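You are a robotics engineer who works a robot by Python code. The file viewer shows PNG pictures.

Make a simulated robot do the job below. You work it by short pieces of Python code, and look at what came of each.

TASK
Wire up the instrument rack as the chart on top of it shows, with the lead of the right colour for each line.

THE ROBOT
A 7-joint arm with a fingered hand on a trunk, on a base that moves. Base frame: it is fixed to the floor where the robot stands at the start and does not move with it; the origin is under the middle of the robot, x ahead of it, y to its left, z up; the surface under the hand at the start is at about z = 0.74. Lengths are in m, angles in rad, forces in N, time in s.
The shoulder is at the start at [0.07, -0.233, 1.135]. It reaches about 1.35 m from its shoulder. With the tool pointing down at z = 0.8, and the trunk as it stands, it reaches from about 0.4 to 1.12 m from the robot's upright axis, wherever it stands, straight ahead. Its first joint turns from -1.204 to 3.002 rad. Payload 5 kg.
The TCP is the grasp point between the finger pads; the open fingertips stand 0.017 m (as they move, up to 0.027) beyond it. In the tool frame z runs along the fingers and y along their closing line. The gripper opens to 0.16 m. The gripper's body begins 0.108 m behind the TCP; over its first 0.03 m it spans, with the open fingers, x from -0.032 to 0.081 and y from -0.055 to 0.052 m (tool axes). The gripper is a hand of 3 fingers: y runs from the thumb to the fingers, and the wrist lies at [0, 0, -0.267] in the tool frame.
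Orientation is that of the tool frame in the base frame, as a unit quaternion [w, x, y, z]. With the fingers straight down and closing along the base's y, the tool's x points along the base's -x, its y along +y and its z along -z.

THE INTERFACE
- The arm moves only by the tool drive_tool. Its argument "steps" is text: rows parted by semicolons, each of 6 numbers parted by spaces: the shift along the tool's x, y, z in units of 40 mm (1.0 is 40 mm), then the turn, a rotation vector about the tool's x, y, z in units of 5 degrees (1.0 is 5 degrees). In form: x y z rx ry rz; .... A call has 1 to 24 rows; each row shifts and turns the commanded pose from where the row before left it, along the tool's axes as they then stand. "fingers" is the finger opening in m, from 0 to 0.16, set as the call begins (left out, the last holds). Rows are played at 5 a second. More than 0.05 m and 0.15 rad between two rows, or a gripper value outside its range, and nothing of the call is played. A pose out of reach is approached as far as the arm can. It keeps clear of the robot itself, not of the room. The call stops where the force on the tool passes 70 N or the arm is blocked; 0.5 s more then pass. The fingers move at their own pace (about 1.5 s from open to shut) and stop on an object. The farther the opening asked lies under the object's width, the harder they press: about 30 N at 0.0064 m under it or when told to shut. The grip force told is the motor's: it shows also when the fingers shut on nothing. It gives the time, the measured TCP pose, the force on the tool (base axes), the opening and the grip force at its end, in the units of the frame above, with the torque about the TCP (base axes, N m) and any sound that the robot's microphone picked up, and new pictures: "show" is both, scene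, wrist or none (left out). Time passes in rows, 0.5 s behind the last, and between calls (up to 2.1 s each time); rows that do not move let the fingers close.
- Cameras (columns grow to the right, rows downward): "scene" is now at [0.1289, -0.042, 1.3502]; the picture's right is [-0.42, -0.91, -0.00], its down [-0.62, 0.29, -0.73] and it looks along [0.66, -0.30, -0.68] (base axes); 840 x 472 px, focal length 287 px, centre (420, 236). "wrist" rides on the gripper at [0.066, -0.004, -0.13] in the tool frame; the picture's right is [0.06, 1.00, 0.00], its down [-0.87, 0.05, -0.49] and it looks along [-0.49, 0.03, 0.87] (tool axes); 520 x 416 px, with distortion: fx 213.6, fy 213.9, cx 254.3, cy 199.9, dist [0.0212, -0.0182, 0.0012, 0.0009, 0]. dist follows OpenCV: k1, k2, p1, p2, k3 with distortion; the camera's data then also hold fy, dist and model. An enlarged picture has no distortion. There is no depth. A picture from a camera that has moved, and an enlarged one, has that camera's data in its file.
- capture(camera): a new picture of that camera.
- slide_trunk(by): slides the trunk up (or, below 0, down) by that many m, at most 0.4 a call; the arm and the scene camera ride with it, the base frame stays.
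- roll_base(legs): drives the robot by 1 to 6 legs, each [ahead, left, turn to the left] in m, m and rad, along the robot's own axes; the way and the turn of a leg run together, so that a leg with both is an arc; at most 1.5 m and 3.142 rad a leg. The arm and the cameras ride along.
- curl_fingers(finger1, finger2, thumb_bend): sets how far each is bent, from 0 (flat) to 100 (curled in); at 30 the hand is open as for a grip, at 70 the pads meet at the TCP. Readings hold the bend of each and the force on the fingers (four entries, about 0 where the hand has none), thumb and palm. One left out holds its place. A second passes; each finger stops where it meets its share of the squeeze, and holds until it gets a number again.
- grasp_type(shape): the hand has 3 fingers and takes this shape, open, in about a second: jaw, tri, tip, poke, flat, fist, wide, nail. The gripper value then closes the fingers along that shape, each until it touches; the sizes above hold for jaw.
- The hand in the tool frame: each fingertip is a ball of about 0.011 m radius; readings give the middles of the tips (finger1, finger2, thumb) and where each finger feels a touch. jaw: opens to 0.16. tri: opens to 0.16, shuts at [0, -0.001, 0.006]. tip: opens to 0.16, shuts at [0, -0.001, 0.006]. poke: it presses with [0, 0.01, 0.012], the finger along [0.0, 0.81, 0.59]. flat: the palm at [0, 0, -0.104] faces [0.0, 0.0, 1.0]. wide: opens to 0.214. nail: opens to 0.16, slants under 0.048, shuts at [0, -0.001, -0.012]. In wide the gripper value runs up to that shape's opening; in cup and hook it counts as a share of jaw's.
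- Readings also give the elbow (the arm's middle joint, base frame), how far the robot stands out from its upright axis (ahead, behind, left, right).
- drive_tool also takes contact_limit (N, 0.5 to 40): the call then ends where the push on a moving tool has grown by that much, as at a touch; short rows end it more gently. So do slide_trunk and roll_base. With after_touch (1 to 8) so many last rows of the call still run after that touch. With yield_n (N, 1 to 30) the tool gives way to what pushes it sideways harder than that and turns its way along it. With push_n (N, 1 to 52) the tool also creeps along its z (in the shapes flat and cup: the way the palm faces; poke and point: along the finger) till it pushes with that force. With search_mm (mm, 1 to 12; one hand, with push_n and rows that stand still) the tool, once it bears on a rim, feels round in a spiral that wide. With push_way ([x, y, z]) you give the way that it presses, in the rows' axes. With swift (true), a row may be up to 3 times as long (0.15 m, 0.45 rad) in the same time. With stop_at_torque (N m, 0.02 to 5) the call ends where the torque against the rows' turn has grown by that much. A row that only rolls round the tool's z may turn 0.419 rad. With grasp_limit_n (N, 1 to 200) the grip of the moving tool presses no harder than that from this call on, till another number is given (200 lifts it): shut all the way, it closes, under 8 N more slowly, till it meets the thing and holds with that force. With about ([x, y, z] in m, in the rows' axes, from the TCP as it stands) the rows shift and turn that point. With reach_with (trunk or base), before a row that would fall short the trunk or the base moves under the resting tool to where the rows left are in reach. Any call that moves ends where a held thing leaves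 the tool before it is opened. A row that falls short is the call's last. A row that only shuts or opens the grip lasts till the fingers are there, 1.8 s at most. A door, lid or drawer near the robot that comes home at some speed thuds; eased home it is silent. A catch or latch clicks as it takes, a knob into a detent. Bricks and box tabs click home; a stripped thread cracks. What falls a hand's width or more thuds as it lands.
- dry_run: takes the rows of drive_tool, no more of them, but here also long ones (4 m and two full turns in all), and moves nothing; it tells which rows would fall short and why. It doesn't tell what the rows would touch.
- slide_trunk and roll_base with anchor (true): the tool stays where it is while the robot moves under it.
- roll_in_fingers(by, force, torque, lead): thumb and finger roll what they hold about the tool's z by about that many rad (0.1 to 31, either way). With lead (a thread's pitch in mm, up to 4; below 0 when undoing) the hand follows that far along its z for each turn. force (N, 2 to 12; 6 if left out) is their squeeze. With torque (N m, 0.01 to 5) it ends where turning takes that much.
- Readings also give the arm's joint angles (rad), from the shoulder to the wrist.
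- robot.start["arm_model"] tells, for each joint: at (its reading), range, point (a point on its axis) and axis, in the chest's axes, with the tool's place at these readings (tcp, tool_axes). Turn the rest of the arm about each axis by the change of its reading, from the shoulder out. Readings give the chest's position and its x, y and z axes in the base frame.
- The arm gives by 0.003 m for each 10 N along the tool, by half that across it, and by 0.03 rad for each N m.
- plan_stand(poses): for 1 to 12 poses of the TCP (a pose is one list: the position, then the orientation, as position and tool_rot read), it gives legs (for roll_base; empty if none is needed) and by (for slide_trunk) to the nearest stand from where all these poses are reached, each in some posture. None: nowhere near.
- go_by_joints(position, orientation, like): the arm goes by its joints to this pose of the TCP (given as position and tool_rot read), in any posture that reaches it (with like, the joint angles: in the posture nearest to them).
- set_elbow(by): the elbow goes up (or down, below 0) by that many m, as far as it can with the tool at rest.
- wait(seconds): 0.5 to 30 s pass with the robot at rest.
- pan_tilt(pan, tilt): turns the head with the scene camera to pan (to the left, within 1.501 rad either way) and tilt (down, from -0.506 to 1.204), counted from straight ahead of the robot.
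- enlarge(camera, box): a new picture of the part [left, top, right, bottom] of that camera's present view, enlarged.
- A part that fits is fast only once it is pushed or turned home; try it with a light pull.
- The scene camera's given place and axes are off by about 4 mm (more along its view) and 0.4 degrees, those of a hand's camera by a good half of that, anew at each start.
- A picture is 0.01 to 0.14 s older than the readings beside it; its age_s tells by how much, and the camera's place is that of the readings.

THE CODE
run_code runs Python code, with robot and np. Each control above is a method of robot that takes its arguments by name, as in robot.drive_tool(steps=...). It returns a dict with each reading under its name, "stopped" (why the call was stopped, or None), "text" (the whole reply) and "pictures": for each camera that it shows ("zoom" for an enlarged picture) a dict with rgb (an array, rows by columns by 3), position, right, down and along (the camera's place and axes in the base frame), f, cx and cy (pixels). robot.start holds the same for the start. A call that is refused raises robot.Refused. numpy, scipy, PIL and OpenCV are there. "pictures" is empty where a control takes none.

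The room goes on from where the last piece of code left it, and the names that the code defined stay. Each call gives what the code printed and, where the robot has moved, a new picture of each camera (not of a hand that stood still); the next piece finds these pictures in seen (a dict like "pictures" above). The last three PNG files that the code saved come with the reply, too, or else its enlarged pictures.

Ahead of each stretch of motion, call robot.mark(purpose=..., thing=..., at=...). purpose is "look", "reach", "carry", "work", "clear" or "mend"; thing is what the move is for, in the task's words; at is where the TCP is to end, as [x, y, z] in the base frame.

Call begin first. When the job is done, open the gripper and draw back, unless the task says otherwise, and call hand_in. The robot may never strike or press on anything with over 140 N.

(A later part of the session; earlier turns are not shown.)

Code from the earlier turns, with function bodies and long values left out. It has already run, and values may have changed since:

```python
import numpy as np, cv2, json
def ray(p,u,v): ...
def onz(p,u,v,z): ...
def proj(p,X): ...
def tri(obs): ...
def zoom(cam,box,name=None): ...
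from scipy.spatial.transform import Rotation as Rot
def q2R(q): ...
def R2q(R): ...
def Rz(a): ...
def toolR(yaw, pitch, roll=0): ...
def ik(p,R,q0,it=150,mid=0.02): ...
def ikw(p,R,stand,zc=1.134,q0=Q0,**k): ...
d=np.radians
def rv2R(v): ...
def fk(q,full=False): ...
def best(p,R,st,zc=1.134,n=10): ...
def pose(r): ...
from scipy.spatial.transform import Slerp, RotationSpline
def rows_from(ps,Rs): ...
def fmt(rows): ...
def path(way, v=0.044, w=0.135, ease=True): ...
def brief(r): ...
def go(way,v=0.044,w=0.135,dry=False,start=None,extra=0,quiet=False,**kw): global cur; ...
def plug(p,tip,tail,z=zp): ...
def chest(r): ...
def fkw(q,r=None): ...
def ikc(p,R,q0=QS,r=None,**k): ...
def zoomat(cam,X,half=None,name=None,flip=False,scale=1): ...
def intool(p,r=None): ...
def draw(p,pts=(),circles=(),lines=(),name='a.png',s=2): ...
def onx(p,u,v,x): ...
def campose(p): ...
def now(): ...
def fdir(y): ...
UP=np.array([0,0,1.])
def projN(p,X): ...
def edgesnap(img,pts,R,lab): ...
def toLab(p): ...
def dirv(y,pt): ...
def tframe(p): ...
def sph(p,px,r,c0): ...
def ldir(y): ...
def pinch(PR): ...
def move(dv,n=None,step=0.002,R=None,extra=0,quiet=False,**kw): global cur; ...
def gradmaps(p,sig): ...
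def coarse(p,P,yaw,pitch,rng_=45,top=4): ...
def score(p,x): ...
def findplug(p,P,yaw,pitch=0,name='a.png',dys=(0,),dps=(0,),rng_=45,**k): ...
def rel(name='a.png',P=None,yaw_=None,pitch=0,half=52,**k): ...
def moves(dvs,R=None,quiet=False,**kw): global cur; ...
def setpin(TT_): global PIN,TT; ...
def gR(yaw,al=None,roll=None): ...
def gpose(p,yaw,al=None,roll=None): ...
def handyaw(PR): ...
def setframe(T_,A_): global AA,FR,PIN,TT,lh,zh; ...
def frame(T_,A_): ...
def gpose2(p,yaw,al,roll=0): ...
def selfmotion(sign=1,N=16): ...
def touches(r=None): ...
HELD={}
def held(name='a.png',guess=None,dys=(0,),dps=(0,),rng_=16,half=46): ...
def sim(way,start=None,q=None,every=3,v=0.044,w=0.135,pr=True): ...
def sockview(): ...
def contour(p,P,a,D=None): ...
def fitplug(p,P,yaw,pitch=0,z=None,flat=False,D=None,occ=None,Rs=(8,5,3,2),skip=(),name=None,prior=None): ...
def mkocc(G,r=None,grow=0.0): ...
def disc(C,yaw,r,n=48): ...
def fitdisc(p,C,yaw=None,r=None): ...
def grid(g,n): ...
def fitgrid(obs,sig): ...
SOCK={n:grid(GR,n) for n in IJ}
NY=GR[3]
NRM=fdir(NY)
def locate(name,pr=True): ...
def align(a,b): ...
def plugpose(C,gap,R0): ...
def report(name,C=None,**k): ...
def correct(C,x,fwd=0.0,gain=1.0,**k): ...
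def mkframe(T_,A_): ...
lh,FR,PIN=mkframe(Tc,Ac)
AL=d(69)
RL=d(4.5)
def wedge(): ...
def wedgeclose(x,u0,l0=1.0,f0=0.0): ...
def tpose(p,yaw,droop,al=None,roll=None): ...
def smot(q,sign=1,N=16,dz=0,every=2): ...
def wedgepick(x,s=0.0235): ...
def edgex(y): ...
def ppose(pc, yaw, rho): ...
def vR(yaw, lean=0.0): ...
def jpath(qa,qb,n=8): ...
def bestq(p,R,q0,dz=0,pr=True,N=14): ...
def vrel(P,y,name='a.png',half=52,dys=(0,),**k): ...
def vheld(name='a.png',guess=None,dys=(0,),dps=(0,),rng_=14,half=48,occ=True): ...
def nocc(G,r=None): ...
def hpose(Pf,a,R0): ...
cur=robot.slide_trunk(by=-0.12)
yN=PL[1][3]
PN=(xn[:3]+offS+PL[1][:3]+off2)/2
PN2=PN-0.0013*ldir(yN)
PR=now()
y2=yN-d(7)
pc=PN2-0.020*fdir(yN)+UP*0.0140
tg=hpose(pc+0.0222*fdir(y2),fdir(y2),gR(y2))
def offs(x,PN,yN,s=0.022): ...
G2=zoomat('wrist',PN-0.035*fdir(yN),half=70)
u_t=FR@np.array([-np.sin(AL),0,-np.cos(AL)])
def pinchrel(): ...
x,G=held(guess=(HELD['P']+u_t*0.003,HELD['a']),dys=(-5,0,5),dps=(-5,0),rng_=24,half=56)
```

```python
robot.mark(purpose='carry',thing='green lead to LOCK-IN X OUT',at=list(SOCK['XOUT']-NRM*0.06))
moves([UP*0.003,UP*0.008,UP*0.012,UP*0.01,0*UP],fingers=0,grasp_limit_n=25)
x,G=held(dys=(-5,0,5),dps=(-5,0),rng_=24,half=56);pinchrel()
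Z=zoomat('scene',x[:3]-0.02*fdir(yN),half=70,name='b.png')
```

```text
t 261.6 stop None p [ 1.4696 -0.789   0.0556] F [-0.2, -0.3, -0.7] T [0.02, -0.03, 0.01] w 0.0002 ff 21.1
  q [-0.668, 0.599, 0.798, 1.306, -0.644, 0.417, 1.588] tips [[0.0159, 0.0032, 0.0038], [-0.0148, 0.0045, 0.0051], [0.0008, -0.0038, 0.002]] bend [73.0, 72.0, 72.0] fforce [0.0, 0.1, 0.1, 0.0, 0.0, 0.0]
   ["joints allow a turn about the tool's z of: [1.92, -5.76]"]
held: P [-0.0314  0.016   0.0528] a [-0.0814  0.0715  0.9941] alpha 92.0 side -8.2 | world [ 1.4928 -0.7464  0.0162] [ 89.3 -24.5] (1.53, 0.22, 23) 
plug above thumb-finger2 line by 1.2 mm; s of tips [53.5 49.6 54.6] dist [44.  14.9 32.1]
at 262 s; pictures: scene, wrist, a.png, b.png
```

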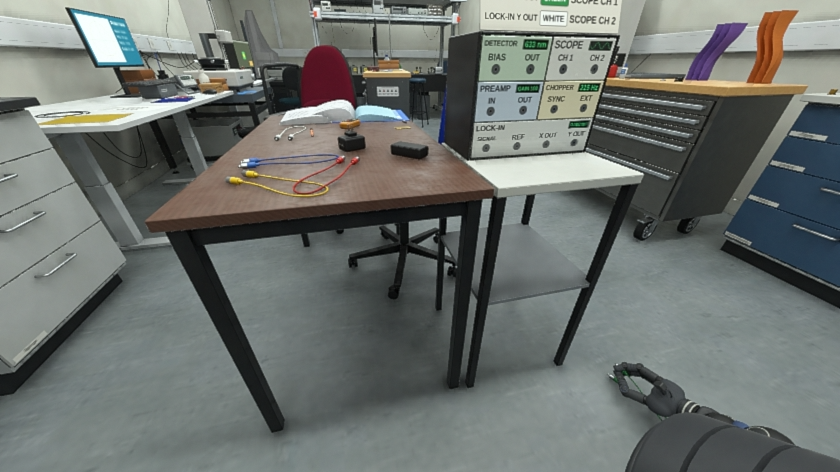

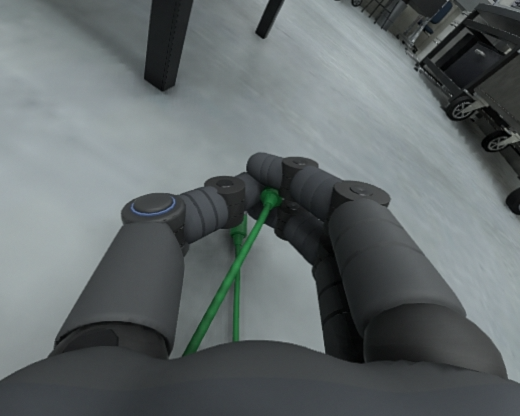

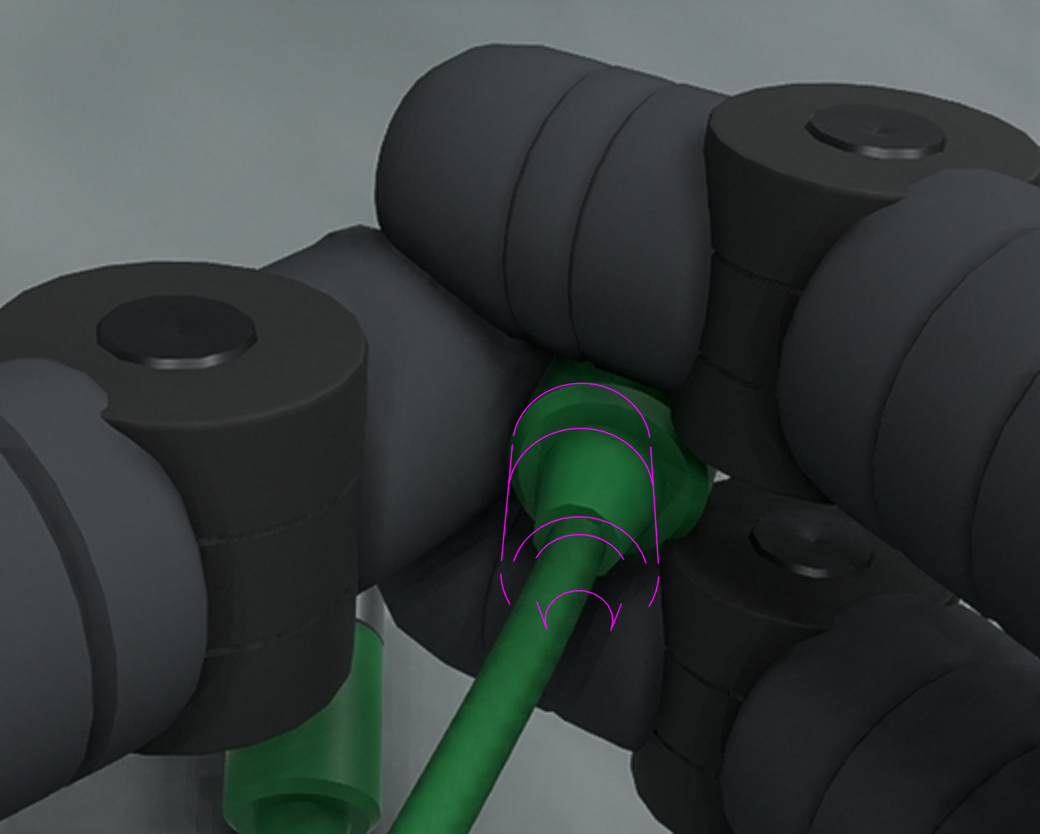

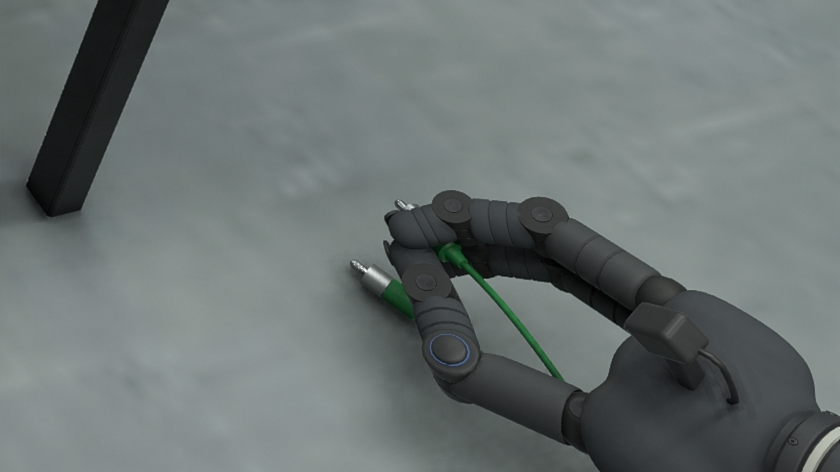

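```python
HELD.clear()
PR=now();p0=pinch(PR)
tg=gpose([p0[0]-0.072,p0[1]-0.022,0.024],d(96))
robot.mark(purpose='mend',thing='green lead, lay the plug down to grip it anew',at=list(tg[0]))
go([gpose([p0[0]-0.05,p0[1]-0.015,0.042],d(96)),tg],start=PR,v=0.02,quiet=True)
moves([0*UP]*4,fingers=0.04,grasp_limit_n=6)
Z=zoomat('scene',PN-0.02*fdir(yN)+0.03*ldir(yN),half=70,name='b.png')
```

```text
t 266.2 stop None p [ 1.3978 -0.8141  0.0325] F [0.0, 0.5, -0.1] T [-0.02, 0.0, -0.01] w 0.0403 ff 0.0
  q [-0.696, 0.478, 0.778, 1.431, -0.599, 0.384, 1.557] tips [[0.0153, 0.0297, 0.0056], [-0.0159, 0.0301, 0.0058], [-0.0001, -0.0326, 0.0048]] bend [60.0, 60.0, 60.0] fforce [1.5, 1.6, 0.0, 0.0, 0.1, 0.1]
   ['mean force: [0.12, -0.03, -0.11]', 'touch: [[0.0071, 0.039, -0.002], [-0.0069, 0.0391, -0.0025], -]', "joints allow a turn about the tool's z of: [1.92, -5.585]"]
at 266 s; pictures: scene, wrist, b.png
```

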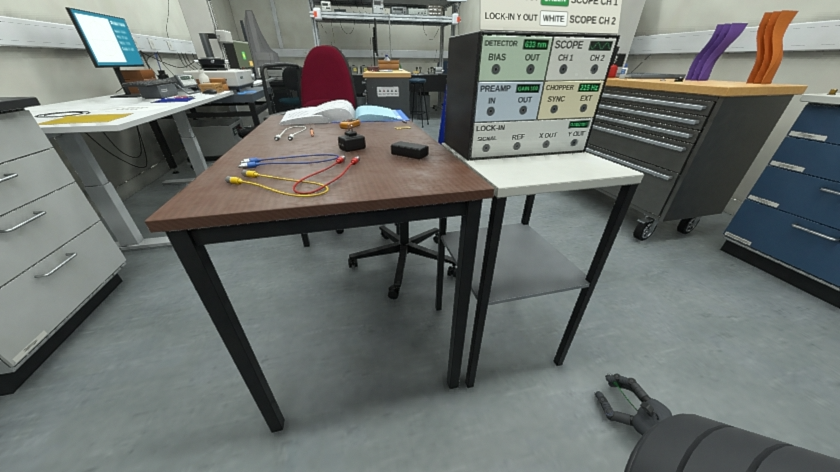

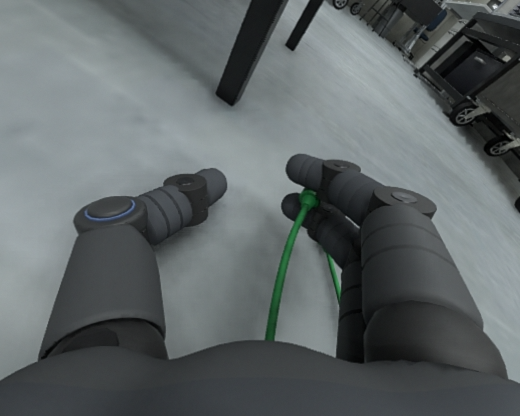

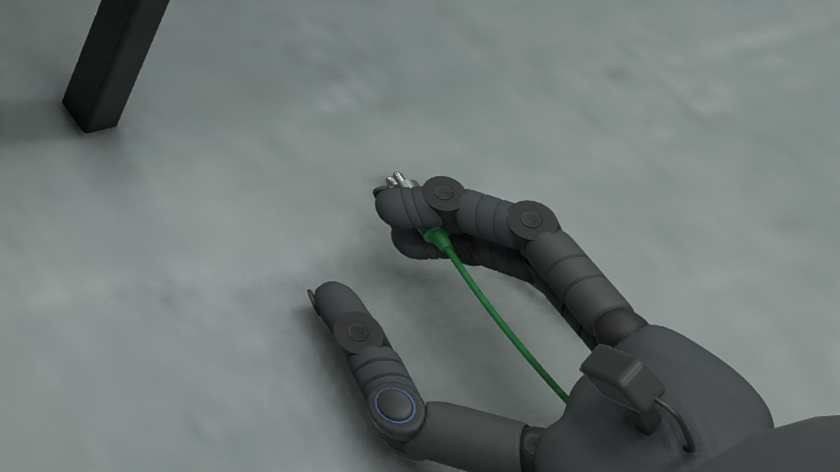

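```python
move(ldir(d(96))*0.025-UP*0.004,step=0.012,quiet=True)
cur=robot.curl_fingers(finger1=76);brief(cur)
Z=zoomat('scene',PN-0.02*fdir(yN)+0.04*ldir(yN),half=70,name='b.png')
```

```text
t 268.4 stop None p [ 1.3722 -0.8161  0.0279] F [-0.8, 0.0, 0.2] T [0.01, 0.01, 0.02] w 0.0483 ff 1.3
  q [-0.7, 0.443, 0.768, 1.475, -0.588, 0.356, 1.548] tips [[0.0145, 0.0296, 0.0077], [-0.0159, 0.0301, 0.0058], [-0.0001, -0.0326, 0.0048]] bend [60.0, 60.0, 60.0] fforce [1.5, 1.7, 0.0, 0.0, 0.1, 0.1]
   ['mean force: [-0.14, 0.12, 0.02]', 'touch: [[0.0073, 0.0398, -0.0018], [-0.0074, 0.038, -0.0024], -]']
at 268 s; pictures: scene, wrist, b.png
```

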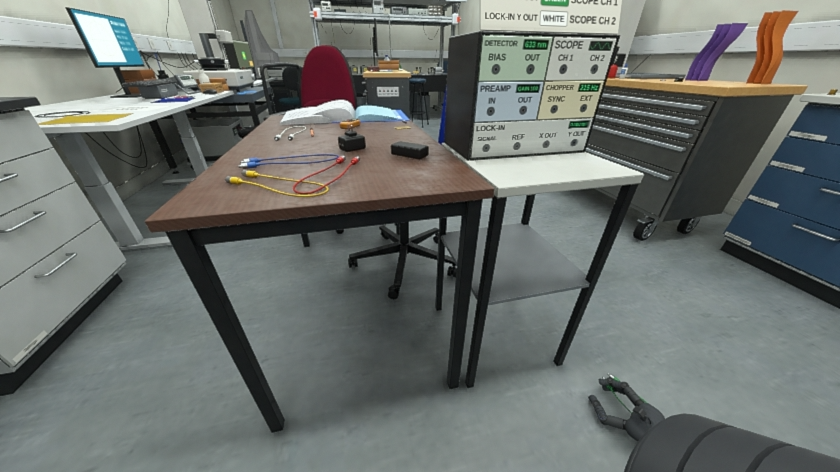

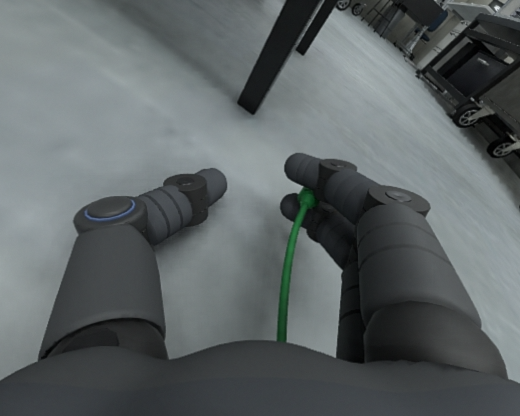

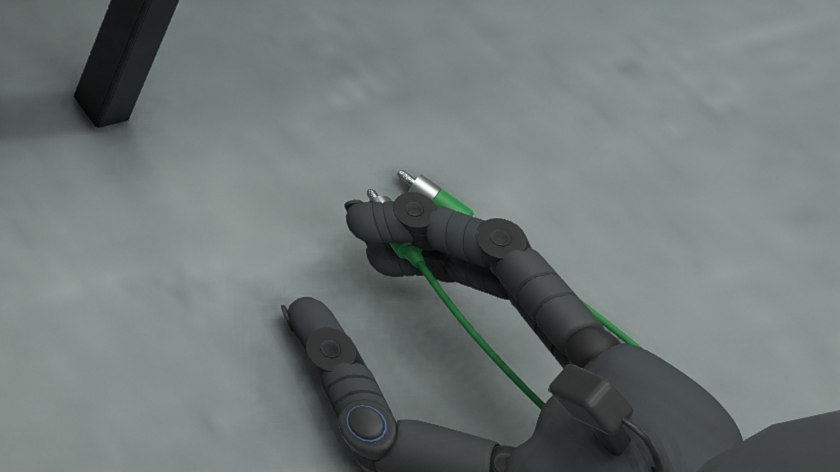

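```python
cur=robot.curl_fingers(finger2=46);brief(cur)
Z=zoomat('scene',PN-0.02*fdir(yN)+0.04*ldir(yN),half=70,name='b.png')
```

```text
t 269.3 stop None p [ 1.3722 -0.8161  0.0279] F [-0.3, -1.1, -0.1] T [0.0, 0.01, -0.02] w 0.0487 ff 1.3
  q [-0.7, 0.443, 0.768, 1.475, -0.588, 0.356, 1.548] tips [[0.0145, 0.0296, 0.0077], [-0.0147, 0.0397, 0.007], [-0.0001, -0.0326, 0.0048]] bend [60.0, 55.0, 60.0] fforce [1.2, 1.2, 0.0, 0.0, 0.1, 0.0]
   ['mean force: [-0.07, -0.17, 0.2]', 'touch: [[0.0073, 0.0414, 0.0003], [-0.0064, 0.0434, -0.0016], -]']
at 269 s; pictures: scene, wrist, b.png
```

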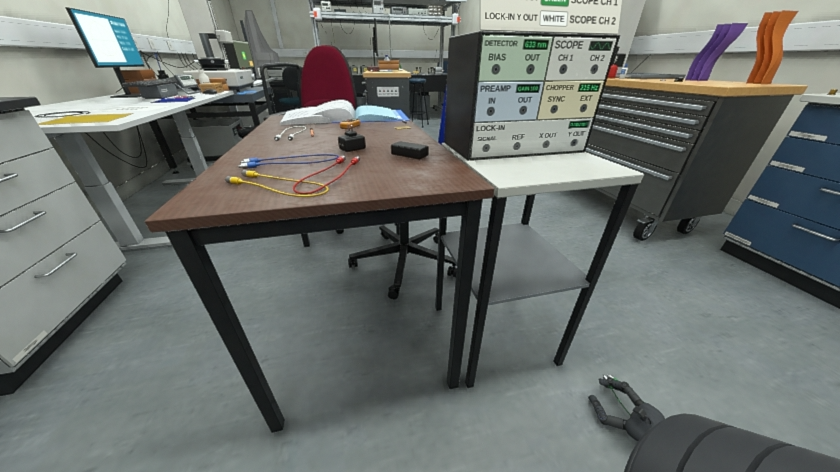

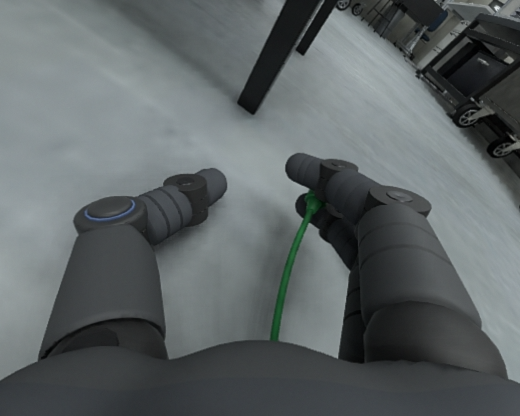

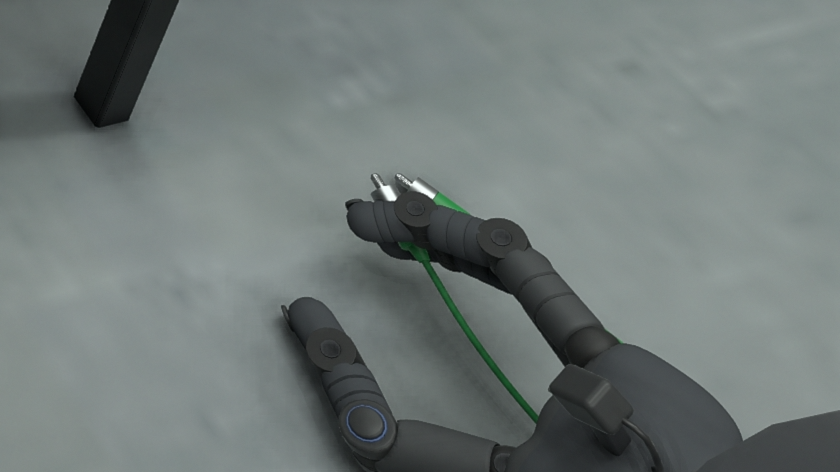

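```python
cur=robot.curl_fingers(finger2=40);brief(cur)
Z=zoomat('scene',PN-0.02*fdir(yN)+0.04*ldir(yN),half=70,name='b.png')
```

```text
t 270.9 stop None p [ 1.3722 -0.8161  0.0279] F [-0.1, -0.1, 0.1] T [-0.02, 0.02, 0.03] w 0.047 ff 0.1
  q [-0.7, 0.443, 0.768, 1.475, -0.586, 0.356, 1.548] tips [[0.0154, 0.0279, 0.0082], [-0.0143, 0.0623, 0.0079], [-0.0001, -0.0326, 0.0048]] bend [60.0, 44.0, 60.0] fforce [0.1, 0.0, 0.1, 0.0, 0.1, 0.1]
   ['mean force: [-0.14, 0.01, 0.09]']
at 271 s; pictures: scene, wrist, b.png
```

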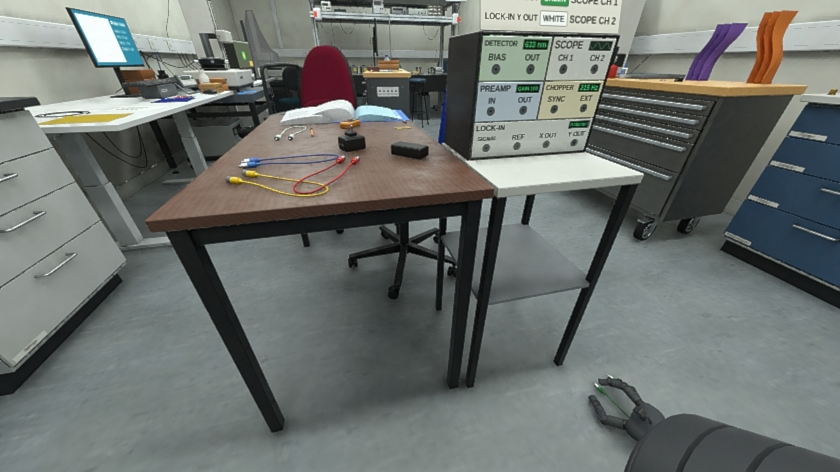

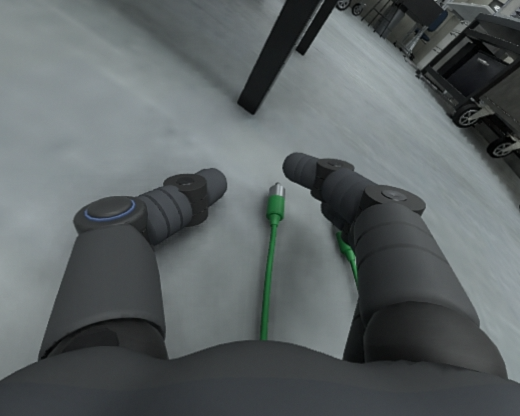

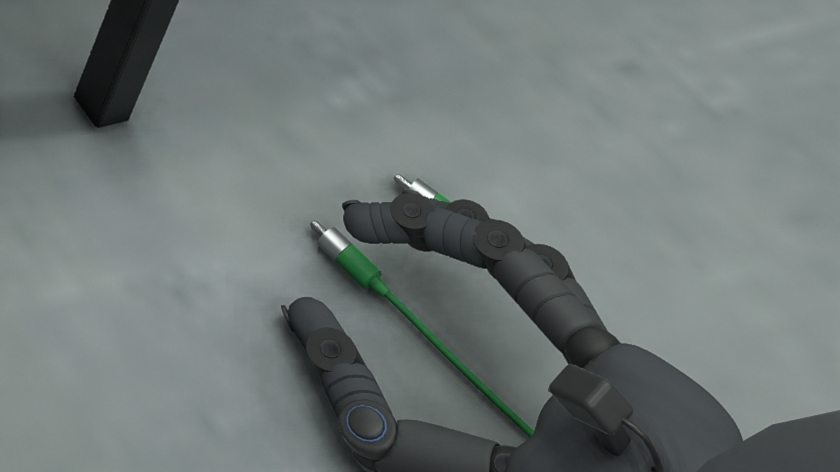

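```python
W=robot.capture(camera='wrist')['pictures']['wrist']
a_=onz(W,278,186,0.0066);b_=onz(W,274,226,0.0066);yy=np.arctan2(*(a_-b_)[[1,0]])
x,G=rel(P=b_+0.038*fdir(yy),yaw_=yy,flat=True,dys=(-5,0,5),name=None)
xA=x.copy()
a1=onz(Z,315,225,0.0066);a2=onz(Z,398,179,0.0066)
xs1,q1=findplug(Z,a1-0.0075*fdir(x[3]),x[3],0,flat=True,z=0.0066,rng_=6,name='a.png');print(xs1,q1)
offS=xA[:3]-xs1[:3];print('scene offset',offS,'mate tip',a2+offS,'expected',PN2-0.0014*ldir(yN)+0.006*fdir(yN))
```

```text
plug front [ 1.395  -0.7786  0.0063] yaw,pitch [98.2  0. ] fit (4.39, 0.04, 160) | pinch rel front f,l,u mm [-31.3  26.2  13. ] hand yaw 96.2
[ 1.3814 -0.7798  0.0066  1.7235 -0.    ] (3.85, 0.24, 108)
scene offset [ 0.0136  0.0012 -0.0003] mate tip [ 1.4639 -0.7638  0.0063] expected [ 1.4681 -0.762   0.0066]
at 271 s; pictures: a.png
```

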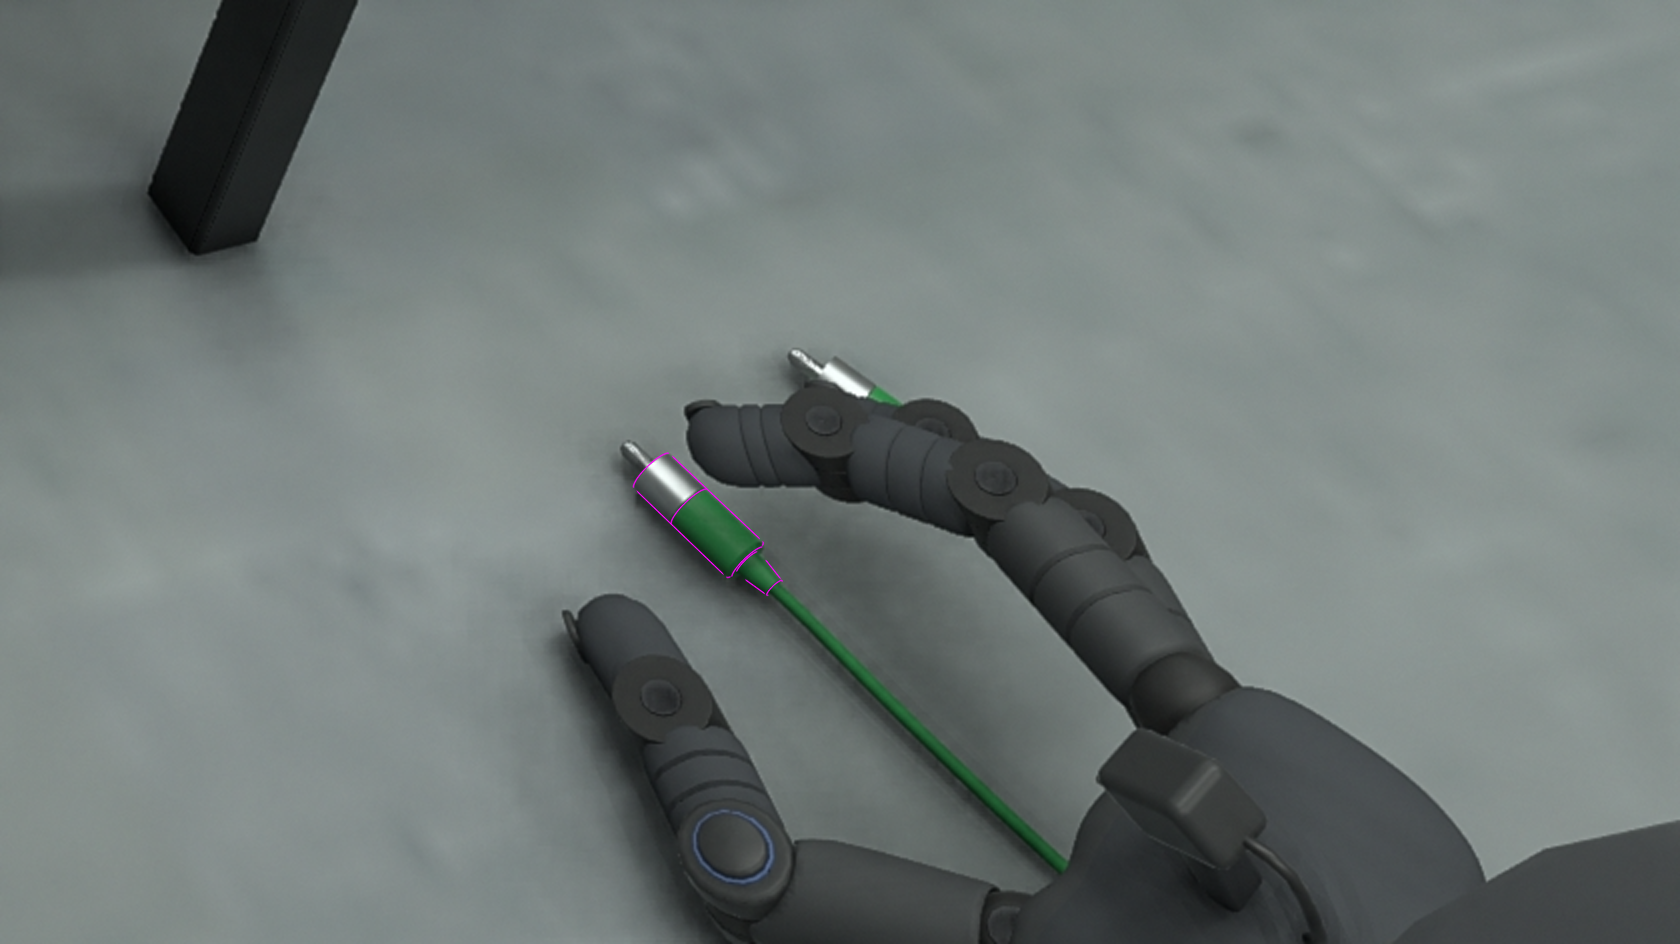

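```python
y=xA[3];P=xA[:3].copy()
robot.mark(purpose='mend',thing='green lead on the floor',at=list(gpose(P-0.0225*fdir(y)+UP*0.005,y)[0]))
PR=now()
go([gpose(pinch(PR)+UP*0.012-0.008*ldir(y),y),gpose(P-0.036*fdir(y)+UP*0.026,y)],start=PR,v=0.012,fingers=0.013,extra=2)
x,G=rel(P=P,yaw_=y,flat=True,occ=mkocc(zoomat('wrist',P,half=52)),name=None)
x,G=wedgepick(x,s=0.0235)
def overmate(PN,yN,dy=-7):
    global x,G
    moves([UP*0.002,UP*0.005,UP*0.01],fingers=0,grasp_limit_n=5,quiet=True)
    HELD.clear();x,G=held(name=None);pinchrel()
    PR=now();y2=yN+d(dy);pc=PN-0.020*fdir(yN)+UP*(0.0135+0.005)
    tg=hpose(pc+0.023*fdir(y2),fdir(y2),gR(y2))
    mid=((PR[0]*0.6+tg[0]*0.4)*[1,1,0]+UP*(tg[0][2]+0.004),Slerp([0,1],Rot.from_matrix([PR[1],tg[1]]))(0.4).as_matrix())
    go([mid,tg],start=PR,v=0.018,extra=1)
    return matecheck(PN,yN)
def matecheck(PN,yN,name='a.png'):
    global x,G
    x,G=held(name=None);pinchrel()
    G2=zoomat('wrist',PN-0.035*fdir(yN),half=60)
    im=draw(G2,lines=[cc for n,cc in contour(G2,PN,fdir(yN))]+[np.array([PN+0.009*fdir(yN),PN-0.07*fdir(yN)])],name=name)
    print('held pinch point rel. mate model f,l,u',offs(x,PN,yN,0.023));return G2
PN=np.array([1.4697,-0.7690,0.0066])
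if touches()[1] and touches()[2]:G2=overmate(PN,yN)
```

```text
t 272.6 stop None p [ 1.399  -0.8162  0.0431] F [0.5, 0.2, -0.5] T [-0.02, -0.04, -0.03] w 0.0167 ff 0.0
  q [-0.71, 0.497, 0.785, 1.428, -0.623, 0.408, 1.555] tips [[0.0155, 0.0171, 0.0063], [-0.0151, 0.0252, 0.0063], [-0.0003, -0.0182, 0.0049]] bend [67.0, 63.0, 67.0] fforce [0.0, 0.0, 0.1, 0.0, 0.0, 0.1]
   ['mean force: [0.09, -0.04, -0.22]', "joints allow a turn about the tool's z of: [1.92, -5.585]"]
  err [0.002  0.0012 0.0023] [ 0.21 -0.04 -0.39]
plug front [ 1.3977 -0.7775  0.0064] yaw,pitch [98.2  0. ] fit (3.2, 0.04, 109) | pinch rel front f,l,u mm [-36.2  -1.1  27.3] hand yaw 97.9
plug front [ 1.3966 -0.7771  0.0063] yaw,pitch [98.2  0. ] fit (3.25, 0.2, 121) | pinch rel front f,l,u mm [-23.4   0.6   9.8] hand yaw 98.4
stopped in row 4: the force on the tool changed by as much as was asked; the commanded pose now lies on the row's line, as far along as the tool got [-1.0, 0.4, 2.3]
t 276.4 stop None p [ 1.3964 -0.804   0.0187] F [-1.6, -0.5, 3.9] T [0.03, -0.05, 0.04] w 0.005 ff 2.0
  q [-0.674, 0.511, 0.747, 1.374, -0.621, 0.419, 1.531] tips [[0.0152, 0.0102, 0.0062], [-0.0153, 0.0145, 0.0059], [0.0009, -0.0137, 0.0051]] bend [70.0, 68.0, 69.0] fforce [0.0, 3.5, 0.0, 0.0, 2.7, 0.0]
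   ['mean force: [-0.84, -0.21, 2.91]', 'touch: [-, [-0.0184, 0.0099, 0.0135], [-0.0084, -0.0077, 0.007]]', "joints allow a turn about the tool's z of: [1.92, -5.585]"]
plug front [ 1.3972 -0.7779  0.0062] yaw,pitch [98.7  0.3] fit (3.22, 0.2, 106) | pinch rel front f,l,u mm [-23.7   1.8   4.5] hand yaw 98.4
held: P [-0.0055  0.0037  0.0302] a [0.3208 0.1769 0.9305] alpha 68.5 side -1.6 | world [ 1.397  -0.779   0.0204] [96.8  0.1] (2.99, 0.08, 104) chord 13.6 grip at s=23.9 off-axis [-1.1 -0.1  3.4]
plug above thumb-finger2 line by -5.9 mm; s of tips [15.2 24.9 24.4] dist [28.6 14.3 18.2]
t 279.1 stop None p [ 1.47   -0.7895  0.0382] F [-0.8, 0.5, -1.0] T [-0.04, 0.02, 0.03] w 0.0029 ff 3.2
  q [-0.648, 0.616, 0.768, 1.237, -0.658, 0.48, 1.543] tips [[0.015, 0.0092, 0.0058], [-0.0155, 0.0134, 0.0051], [0.0002, -0.0125, 0.0051]] bend [71.0, 68.0, 69.0] fforce [0.0, 2.5, 0.0, 0.0, 2.4, 0.0]
   ['touch: [-, [-0.013, 0.0057, 0.007], [-0.0074, -0.0067, 0.0059]]', "joints allow a turn about the tool's z of: [1.92, -5.76]"]
  err [ 0.0006  0.0035 -0.001 ] [ 0.07 -0.07  0.11]
held: P [-0.0054  0.0037  0.0296] a [0.3218 0.1829 0.929 ] alpha 68.3 side -1.9 | world [ 1.471  -0.7638  0.0242] [96.1  0.2] (2.96, 0.13, 106) chord 13.7 grip at s=23.9 off-axis [-1.1 -0.1  2.8]
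plug above thumb-finger2 line by -5.7 mm; s of tips [14.6 24.3 24. ] dist [28.3 14.4 18. ]
held pinch point rel. mate model f,l,u [-18.    0.5  17.5]
at 279 s; pictures: scene, wrist, a.png
```

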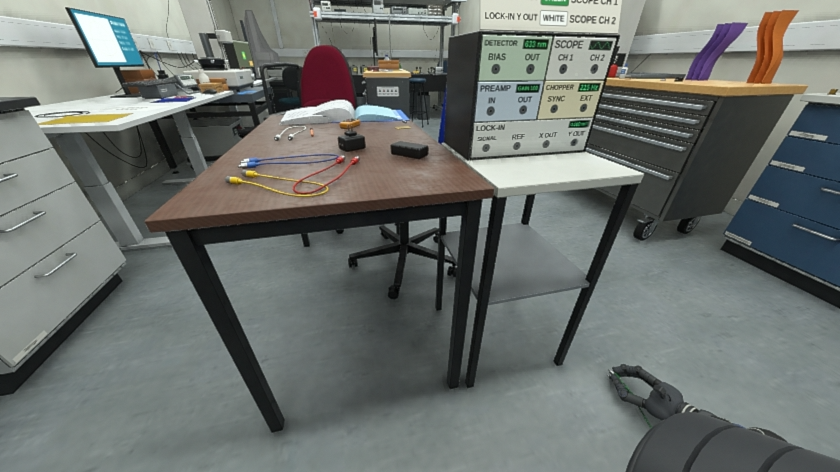

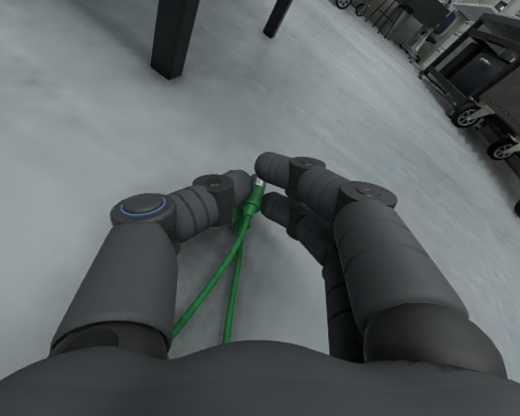

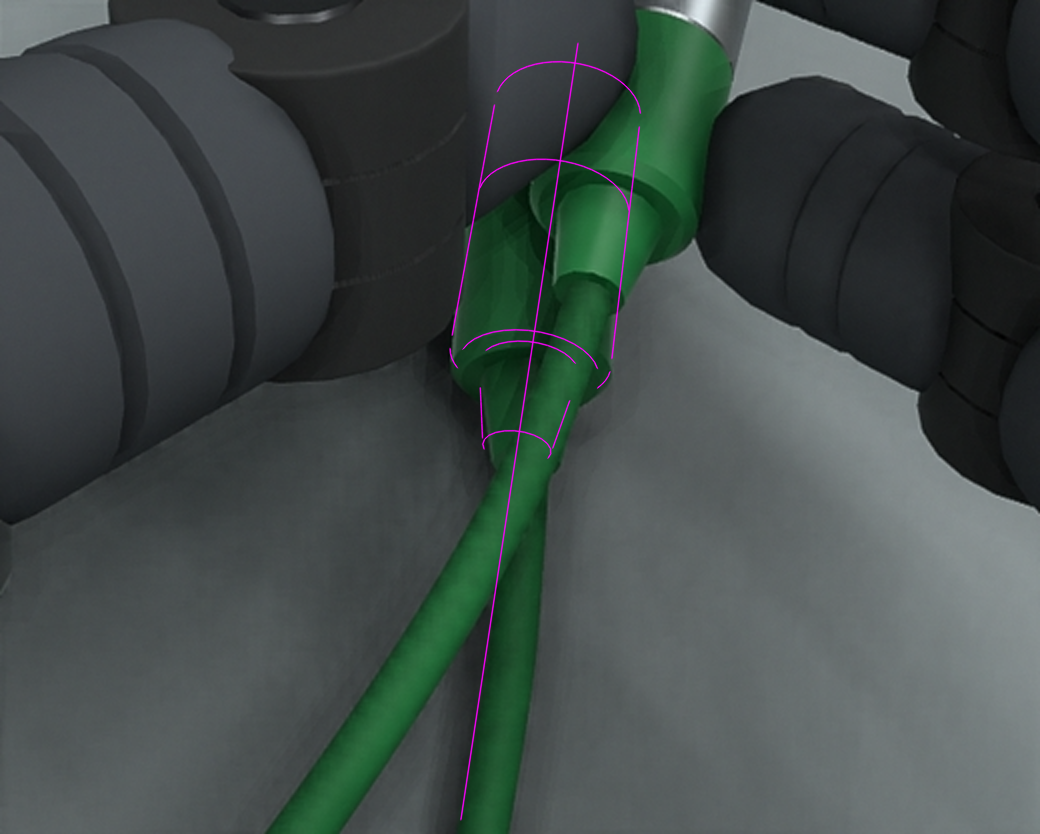

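```python
robot.mark(purpose='work',thing='green lead, seat the plug in the fingers',at=list(np.array(cur['position'])-UP*0.010))
move(-0.0009*ldir(yN)-UP*0.0046,n=2,quiet=True)
moves([-UP*0.001,-UP*0.0025,-UP*0.002,0*UP],fingers=0.0075)
x,G=held(guess=(HELD['P']+u_t*0.0055,HELD['a']),dys=(-14,-7,0),dps=(0,),rng_=24,half=56);pinchrel()
```

```text
t 281.2 stop None p [ 1.4697 -0.7896  0.0298] F [0.2, -0.6, 0.7] T [0.03, 0.02, 0.04] w 0.0067 ff 0.1
  q [-0.635, 0.618, 0.754, 1.216, -0.654, 0.489, 1.531] tips [[0.0146, 0.0104, 0.0059], [-0.0148, 0.0174, 0.0069], [0.0007, -0.0151, 0.0049]] bend [70.0, 67.0, 68.0] fforce [0.0, 0.8, 0.0, 0.1, 0.7, 0.1]
   ['touch: [-, [-0.0123, 0.0085, 0.008], [-0.0059, -0.0061, 0.0034]]', "joints allow a turn about the tool's z of: [1.92, -5.76]"]
held: P [-0.0036  0.0076  0.0284] a [0.2708 0.2708 0.9238] alpha 68.1 side -7.7 | world [ 1.4751 -0.7623  0.0213] [90.2  0.1] (3.7, 0.1, 125) chord 16.6 grip at s=24.2 off-axis [-0.4 -0.   1.1]
plug above thumb-finger2 line by -2.7 mm; s of tips [15.1 20.3 26.7] dist [24.9 16.5 19.3]
at 281 s; pictures: scene, wrist, a.png
```

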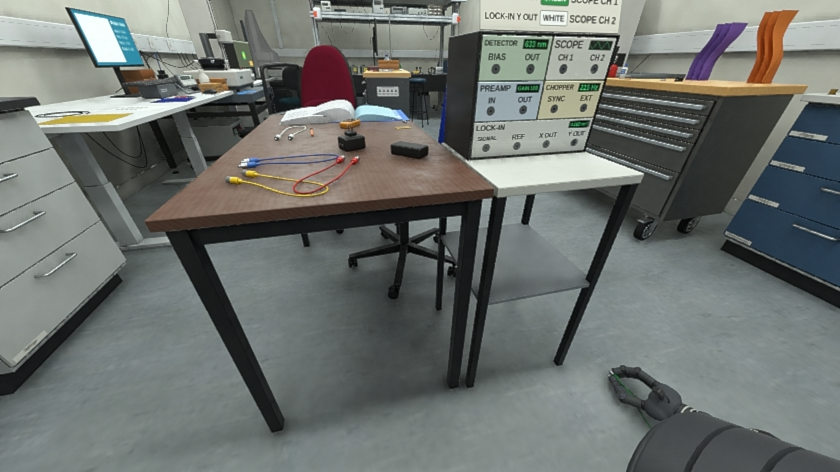

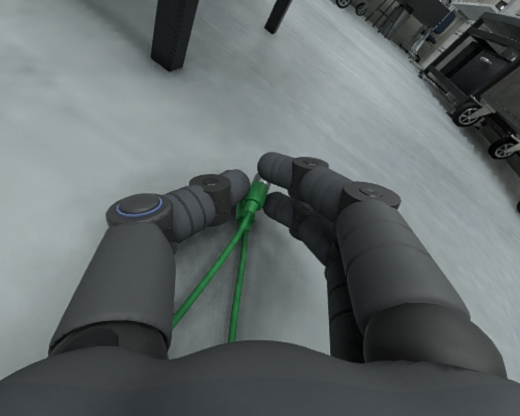

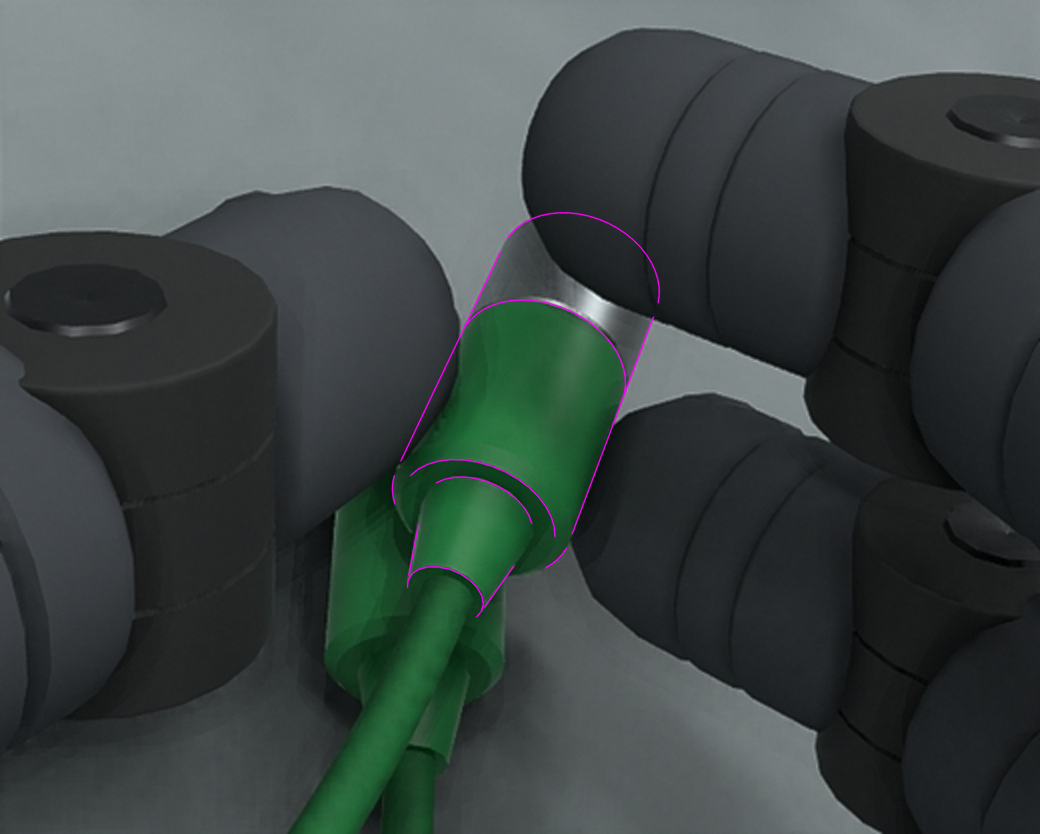

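```python
moves([-UP*0.002,0*UP],quiet=True)
x,G=held(guess=(HELD['P']+u_t*0.002,HELD['a']),name=None);pinchrel()
```

```text
held: P [-0.0011  0.0076  0.028 ] a [0.285  0.25   0.9253] alpha 68.0 side -6.2 | world [ 1.474  -0.7622  0.0199] [91.7  0.2] (3.6, 0.05, 123) chord 15.5 grip at s=24.8 off-axis [-0.8 -0.   0.4]
plug above thumb-finger2 line by 0.3 mm; s of tips [15.3 22.1 27.5] dist [22.6 16.6 19.5]
at 282 s; pictures: scene, wrist, 862_zoom.png
```

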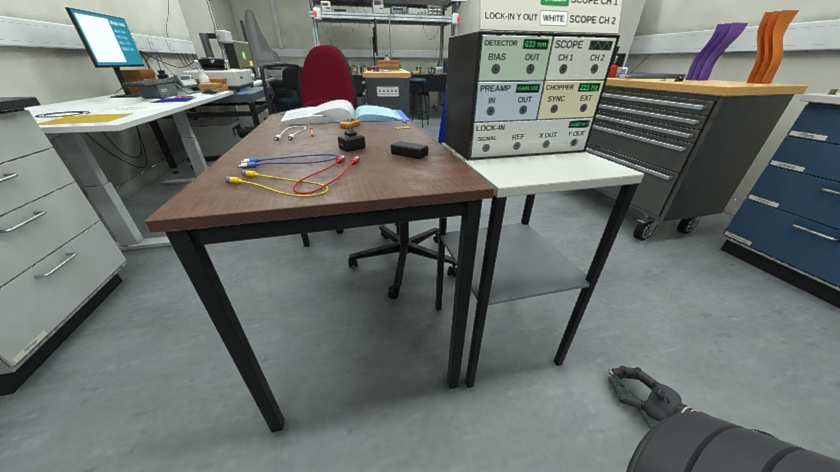

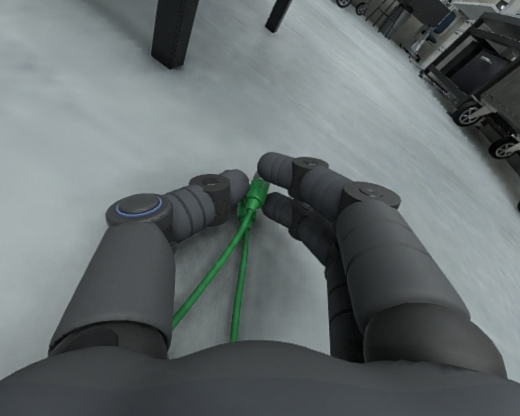

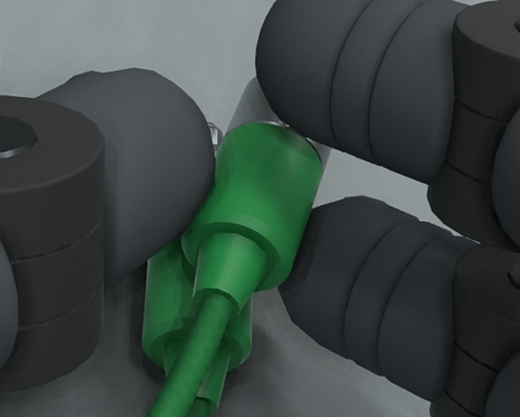

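```python
moves([0*UP]*3,fingers=0,grasp_limit_n=6,quiet=True)
robot.mark(purpose='carry',thing='green lead to LOCK-IN X OUT',at=list(SOCK['XOUT']-NRM*0.06))
moves([UP*0.003,UP*0.008,UP*0.010,0*UP],fingers=0,grasp_limit_n=12)
x,G=held(dys=(0,5),dps=(0,),rng_=20,half=52);pinchrel()
```

```text
t 284.0 stop None p [ 1.4694 -0.7909  0.0482] F [-0.8, -0.4, -0.4] T [0.03, -0.01, -0.04] w 0.0052 ff 12.3
  q [-0.658, 0.613, 0.785, 1.262, -0.665, 0.466, 1.553] tips [[0.015, 0.0035, 0.0032], [-0.0159, 0.0162, 0.0063], [0.0001, -0.0106, 0.0029]] bend [73.0, 67.0, 69.0] fforce [0.1, 8.1, 0.0, 0.0, 8.3, 0.0]
   ['touch: [-, [-0.0117, 0.0087, 0.0057], [-0.0031, -0.0029, 0.0031]]', "joints allow a turn about the tool's z of: [1.92, -5.76]"]
held: P [-0.      0.0081  0.0276] a [0.3519 0.1641 0.9215] alpha 67.3 side -0.0 | world [ 1.474  -0.7637  0.0418] [97.9  1.3] (2.09, 0.14, 64) chord 14.7 grip at s=24.8 off-axis [-1.6 -0.2  0.8]
plug above thumb-finger2 line by -0.1 mm; s of tips [18.  23.9 25.8] dist [22.8 14.2 17.2]
at 284 s; pictures: scene, wrist, a.png
```

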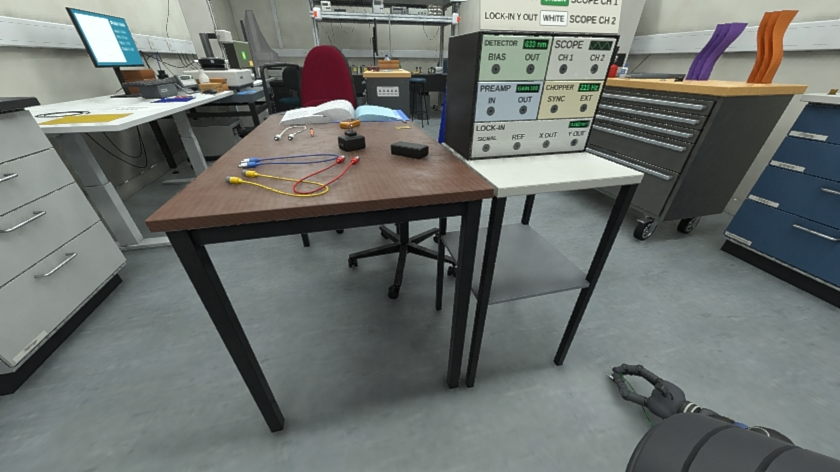

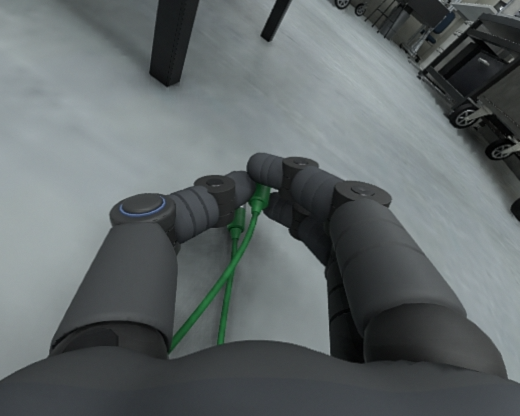

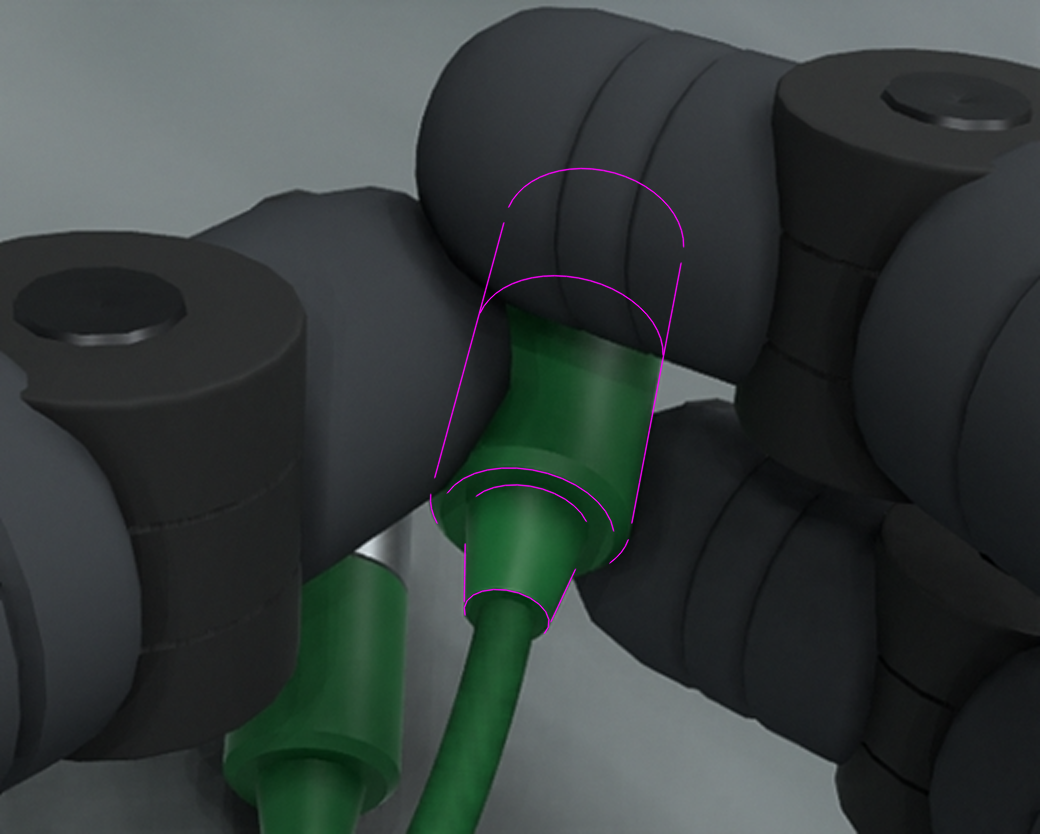

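```python
cur=robot.slide_trunk(by=0.4);print(cur['stopped'])
if not cur['stopped']:cur=robot.slide_trunk(by=0.2);brief(cur)
x,G=held(dys=(0,),dps=(0,),rng_=12,half=52);pinchrel()
C=SOCK['XOUT']
tg=plugpose(C,0.045,gR(NY,roll=RL+d(8)))
way=[gpose([1.40,-0.79,0.76],d(93)),gpose([1.24,-0.72,0.805],NY,roll=RL+d(5)),tg]
PR=now();sim(way,start=PR,every=2);go(way,start=PR,dry=True)
```

```text
None
t 292.5 stop None p [ 1.4709 -0.7904  0.6488] F [0.0, 0.4, -0.4] T [0.02, 0.03, -0.02] w 0.0026 ff 12.1
  q [-0.665, 0.611, 0.784, 1.274, -0.656, 0.464, 1.56] tips [[0.015, 0.0035, 0.0032], [-0.0154, 0.0148, 0.0059], [-0.0008, -0.0124, 0.0048]] bend [73.0, 68.0, 70.0] fforce [0.0, 9.3, 0.1, 0.1, 9.4, 0.0]
   ['touch: [-, [-0.0108, 0.0072, 0.006], [-0.0033, -0.005, 0.0043]]']
held: P [-0.      0.0083  0.0281] a [0.3475 0.2163 0.9124] alpha 65.8 side -2.7 | world [ 1.4736 -0.7626  0.6411] [95.   2.7] (2.05, 0.09, 62) chord 14.4 grip at s=24.9 off-axis [-2.3 -0.2  0.7]
plug above thumb-finger2 line by 0.3 mm; s of tips [18.5 24.2 26. ] dist [22.9 13.7 17.2]
2 tcp [ 1.45 -0.79  0.71] q [-0.72  0.55  0.87  1.46 -0.66  0.35  1.65] elbow [ 1.19 -1.42  0.97] wrist [ 1.47 -1.04  0.81] 
4 tcp [ 1.39 -0.79  0.77] q [-0.76  0.45  0.93  1.72 -0.64  0.17  1.76] elbow [ 1.15 -1.47  0.96] wrist [ 1.4  -1.04  0.87] 
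6 tcp [ 1.31 -0.77  0.8 ] q [-0.74  0.37  0.91  1.92 -0.61 -0.    1.84] elbow [ 1.1  -1.48  0.94] wrist [ 1.31 -1.02  0.89] 
8 tcp [ 1.24 -0.73  0.81] q [-0.66  0.31  0.83  2.05 -0.56 -0.19  1.88] elbow [ 1.07 -1.46  0.9 ] wrist [ 1.23 -0.98  0.91] 
10 tcp [ 1.21 -0.65  0.81] q [-0.54  0.37  0.73  2.01 -0.56 -0.29  1.91] elbow [ 1.09 -1.39  0.88] wrist [ 1.21 -0.9   0.91] 
12 tcp [ 1.2  -0.57  0.79] q [-0.4   0.43  0.63  1.89 -0.56 -0.33  1.9 ] elbow [ 1.11 -1.32  0.86] wrist [ 1.21 -0.82  0.89] 
13 tcp [ 1.2  -0.56  0.78] q [-0.36  0.44  0.61  1.85 -0.56 -0.33  1.89] elbow [ 1.11 -1.3   0.86] wrist [ 1.21 -0.8   0.89] 
13 rows: every row is in reach
fingertips at the last pose, as now bent (base frame): [[1.2, -0.547, 0.794], [1.22, -0.553, 0.77], [1.19, -0.553, 0.776]]
at 294 s; pictures: scene, wrist, a.png
```

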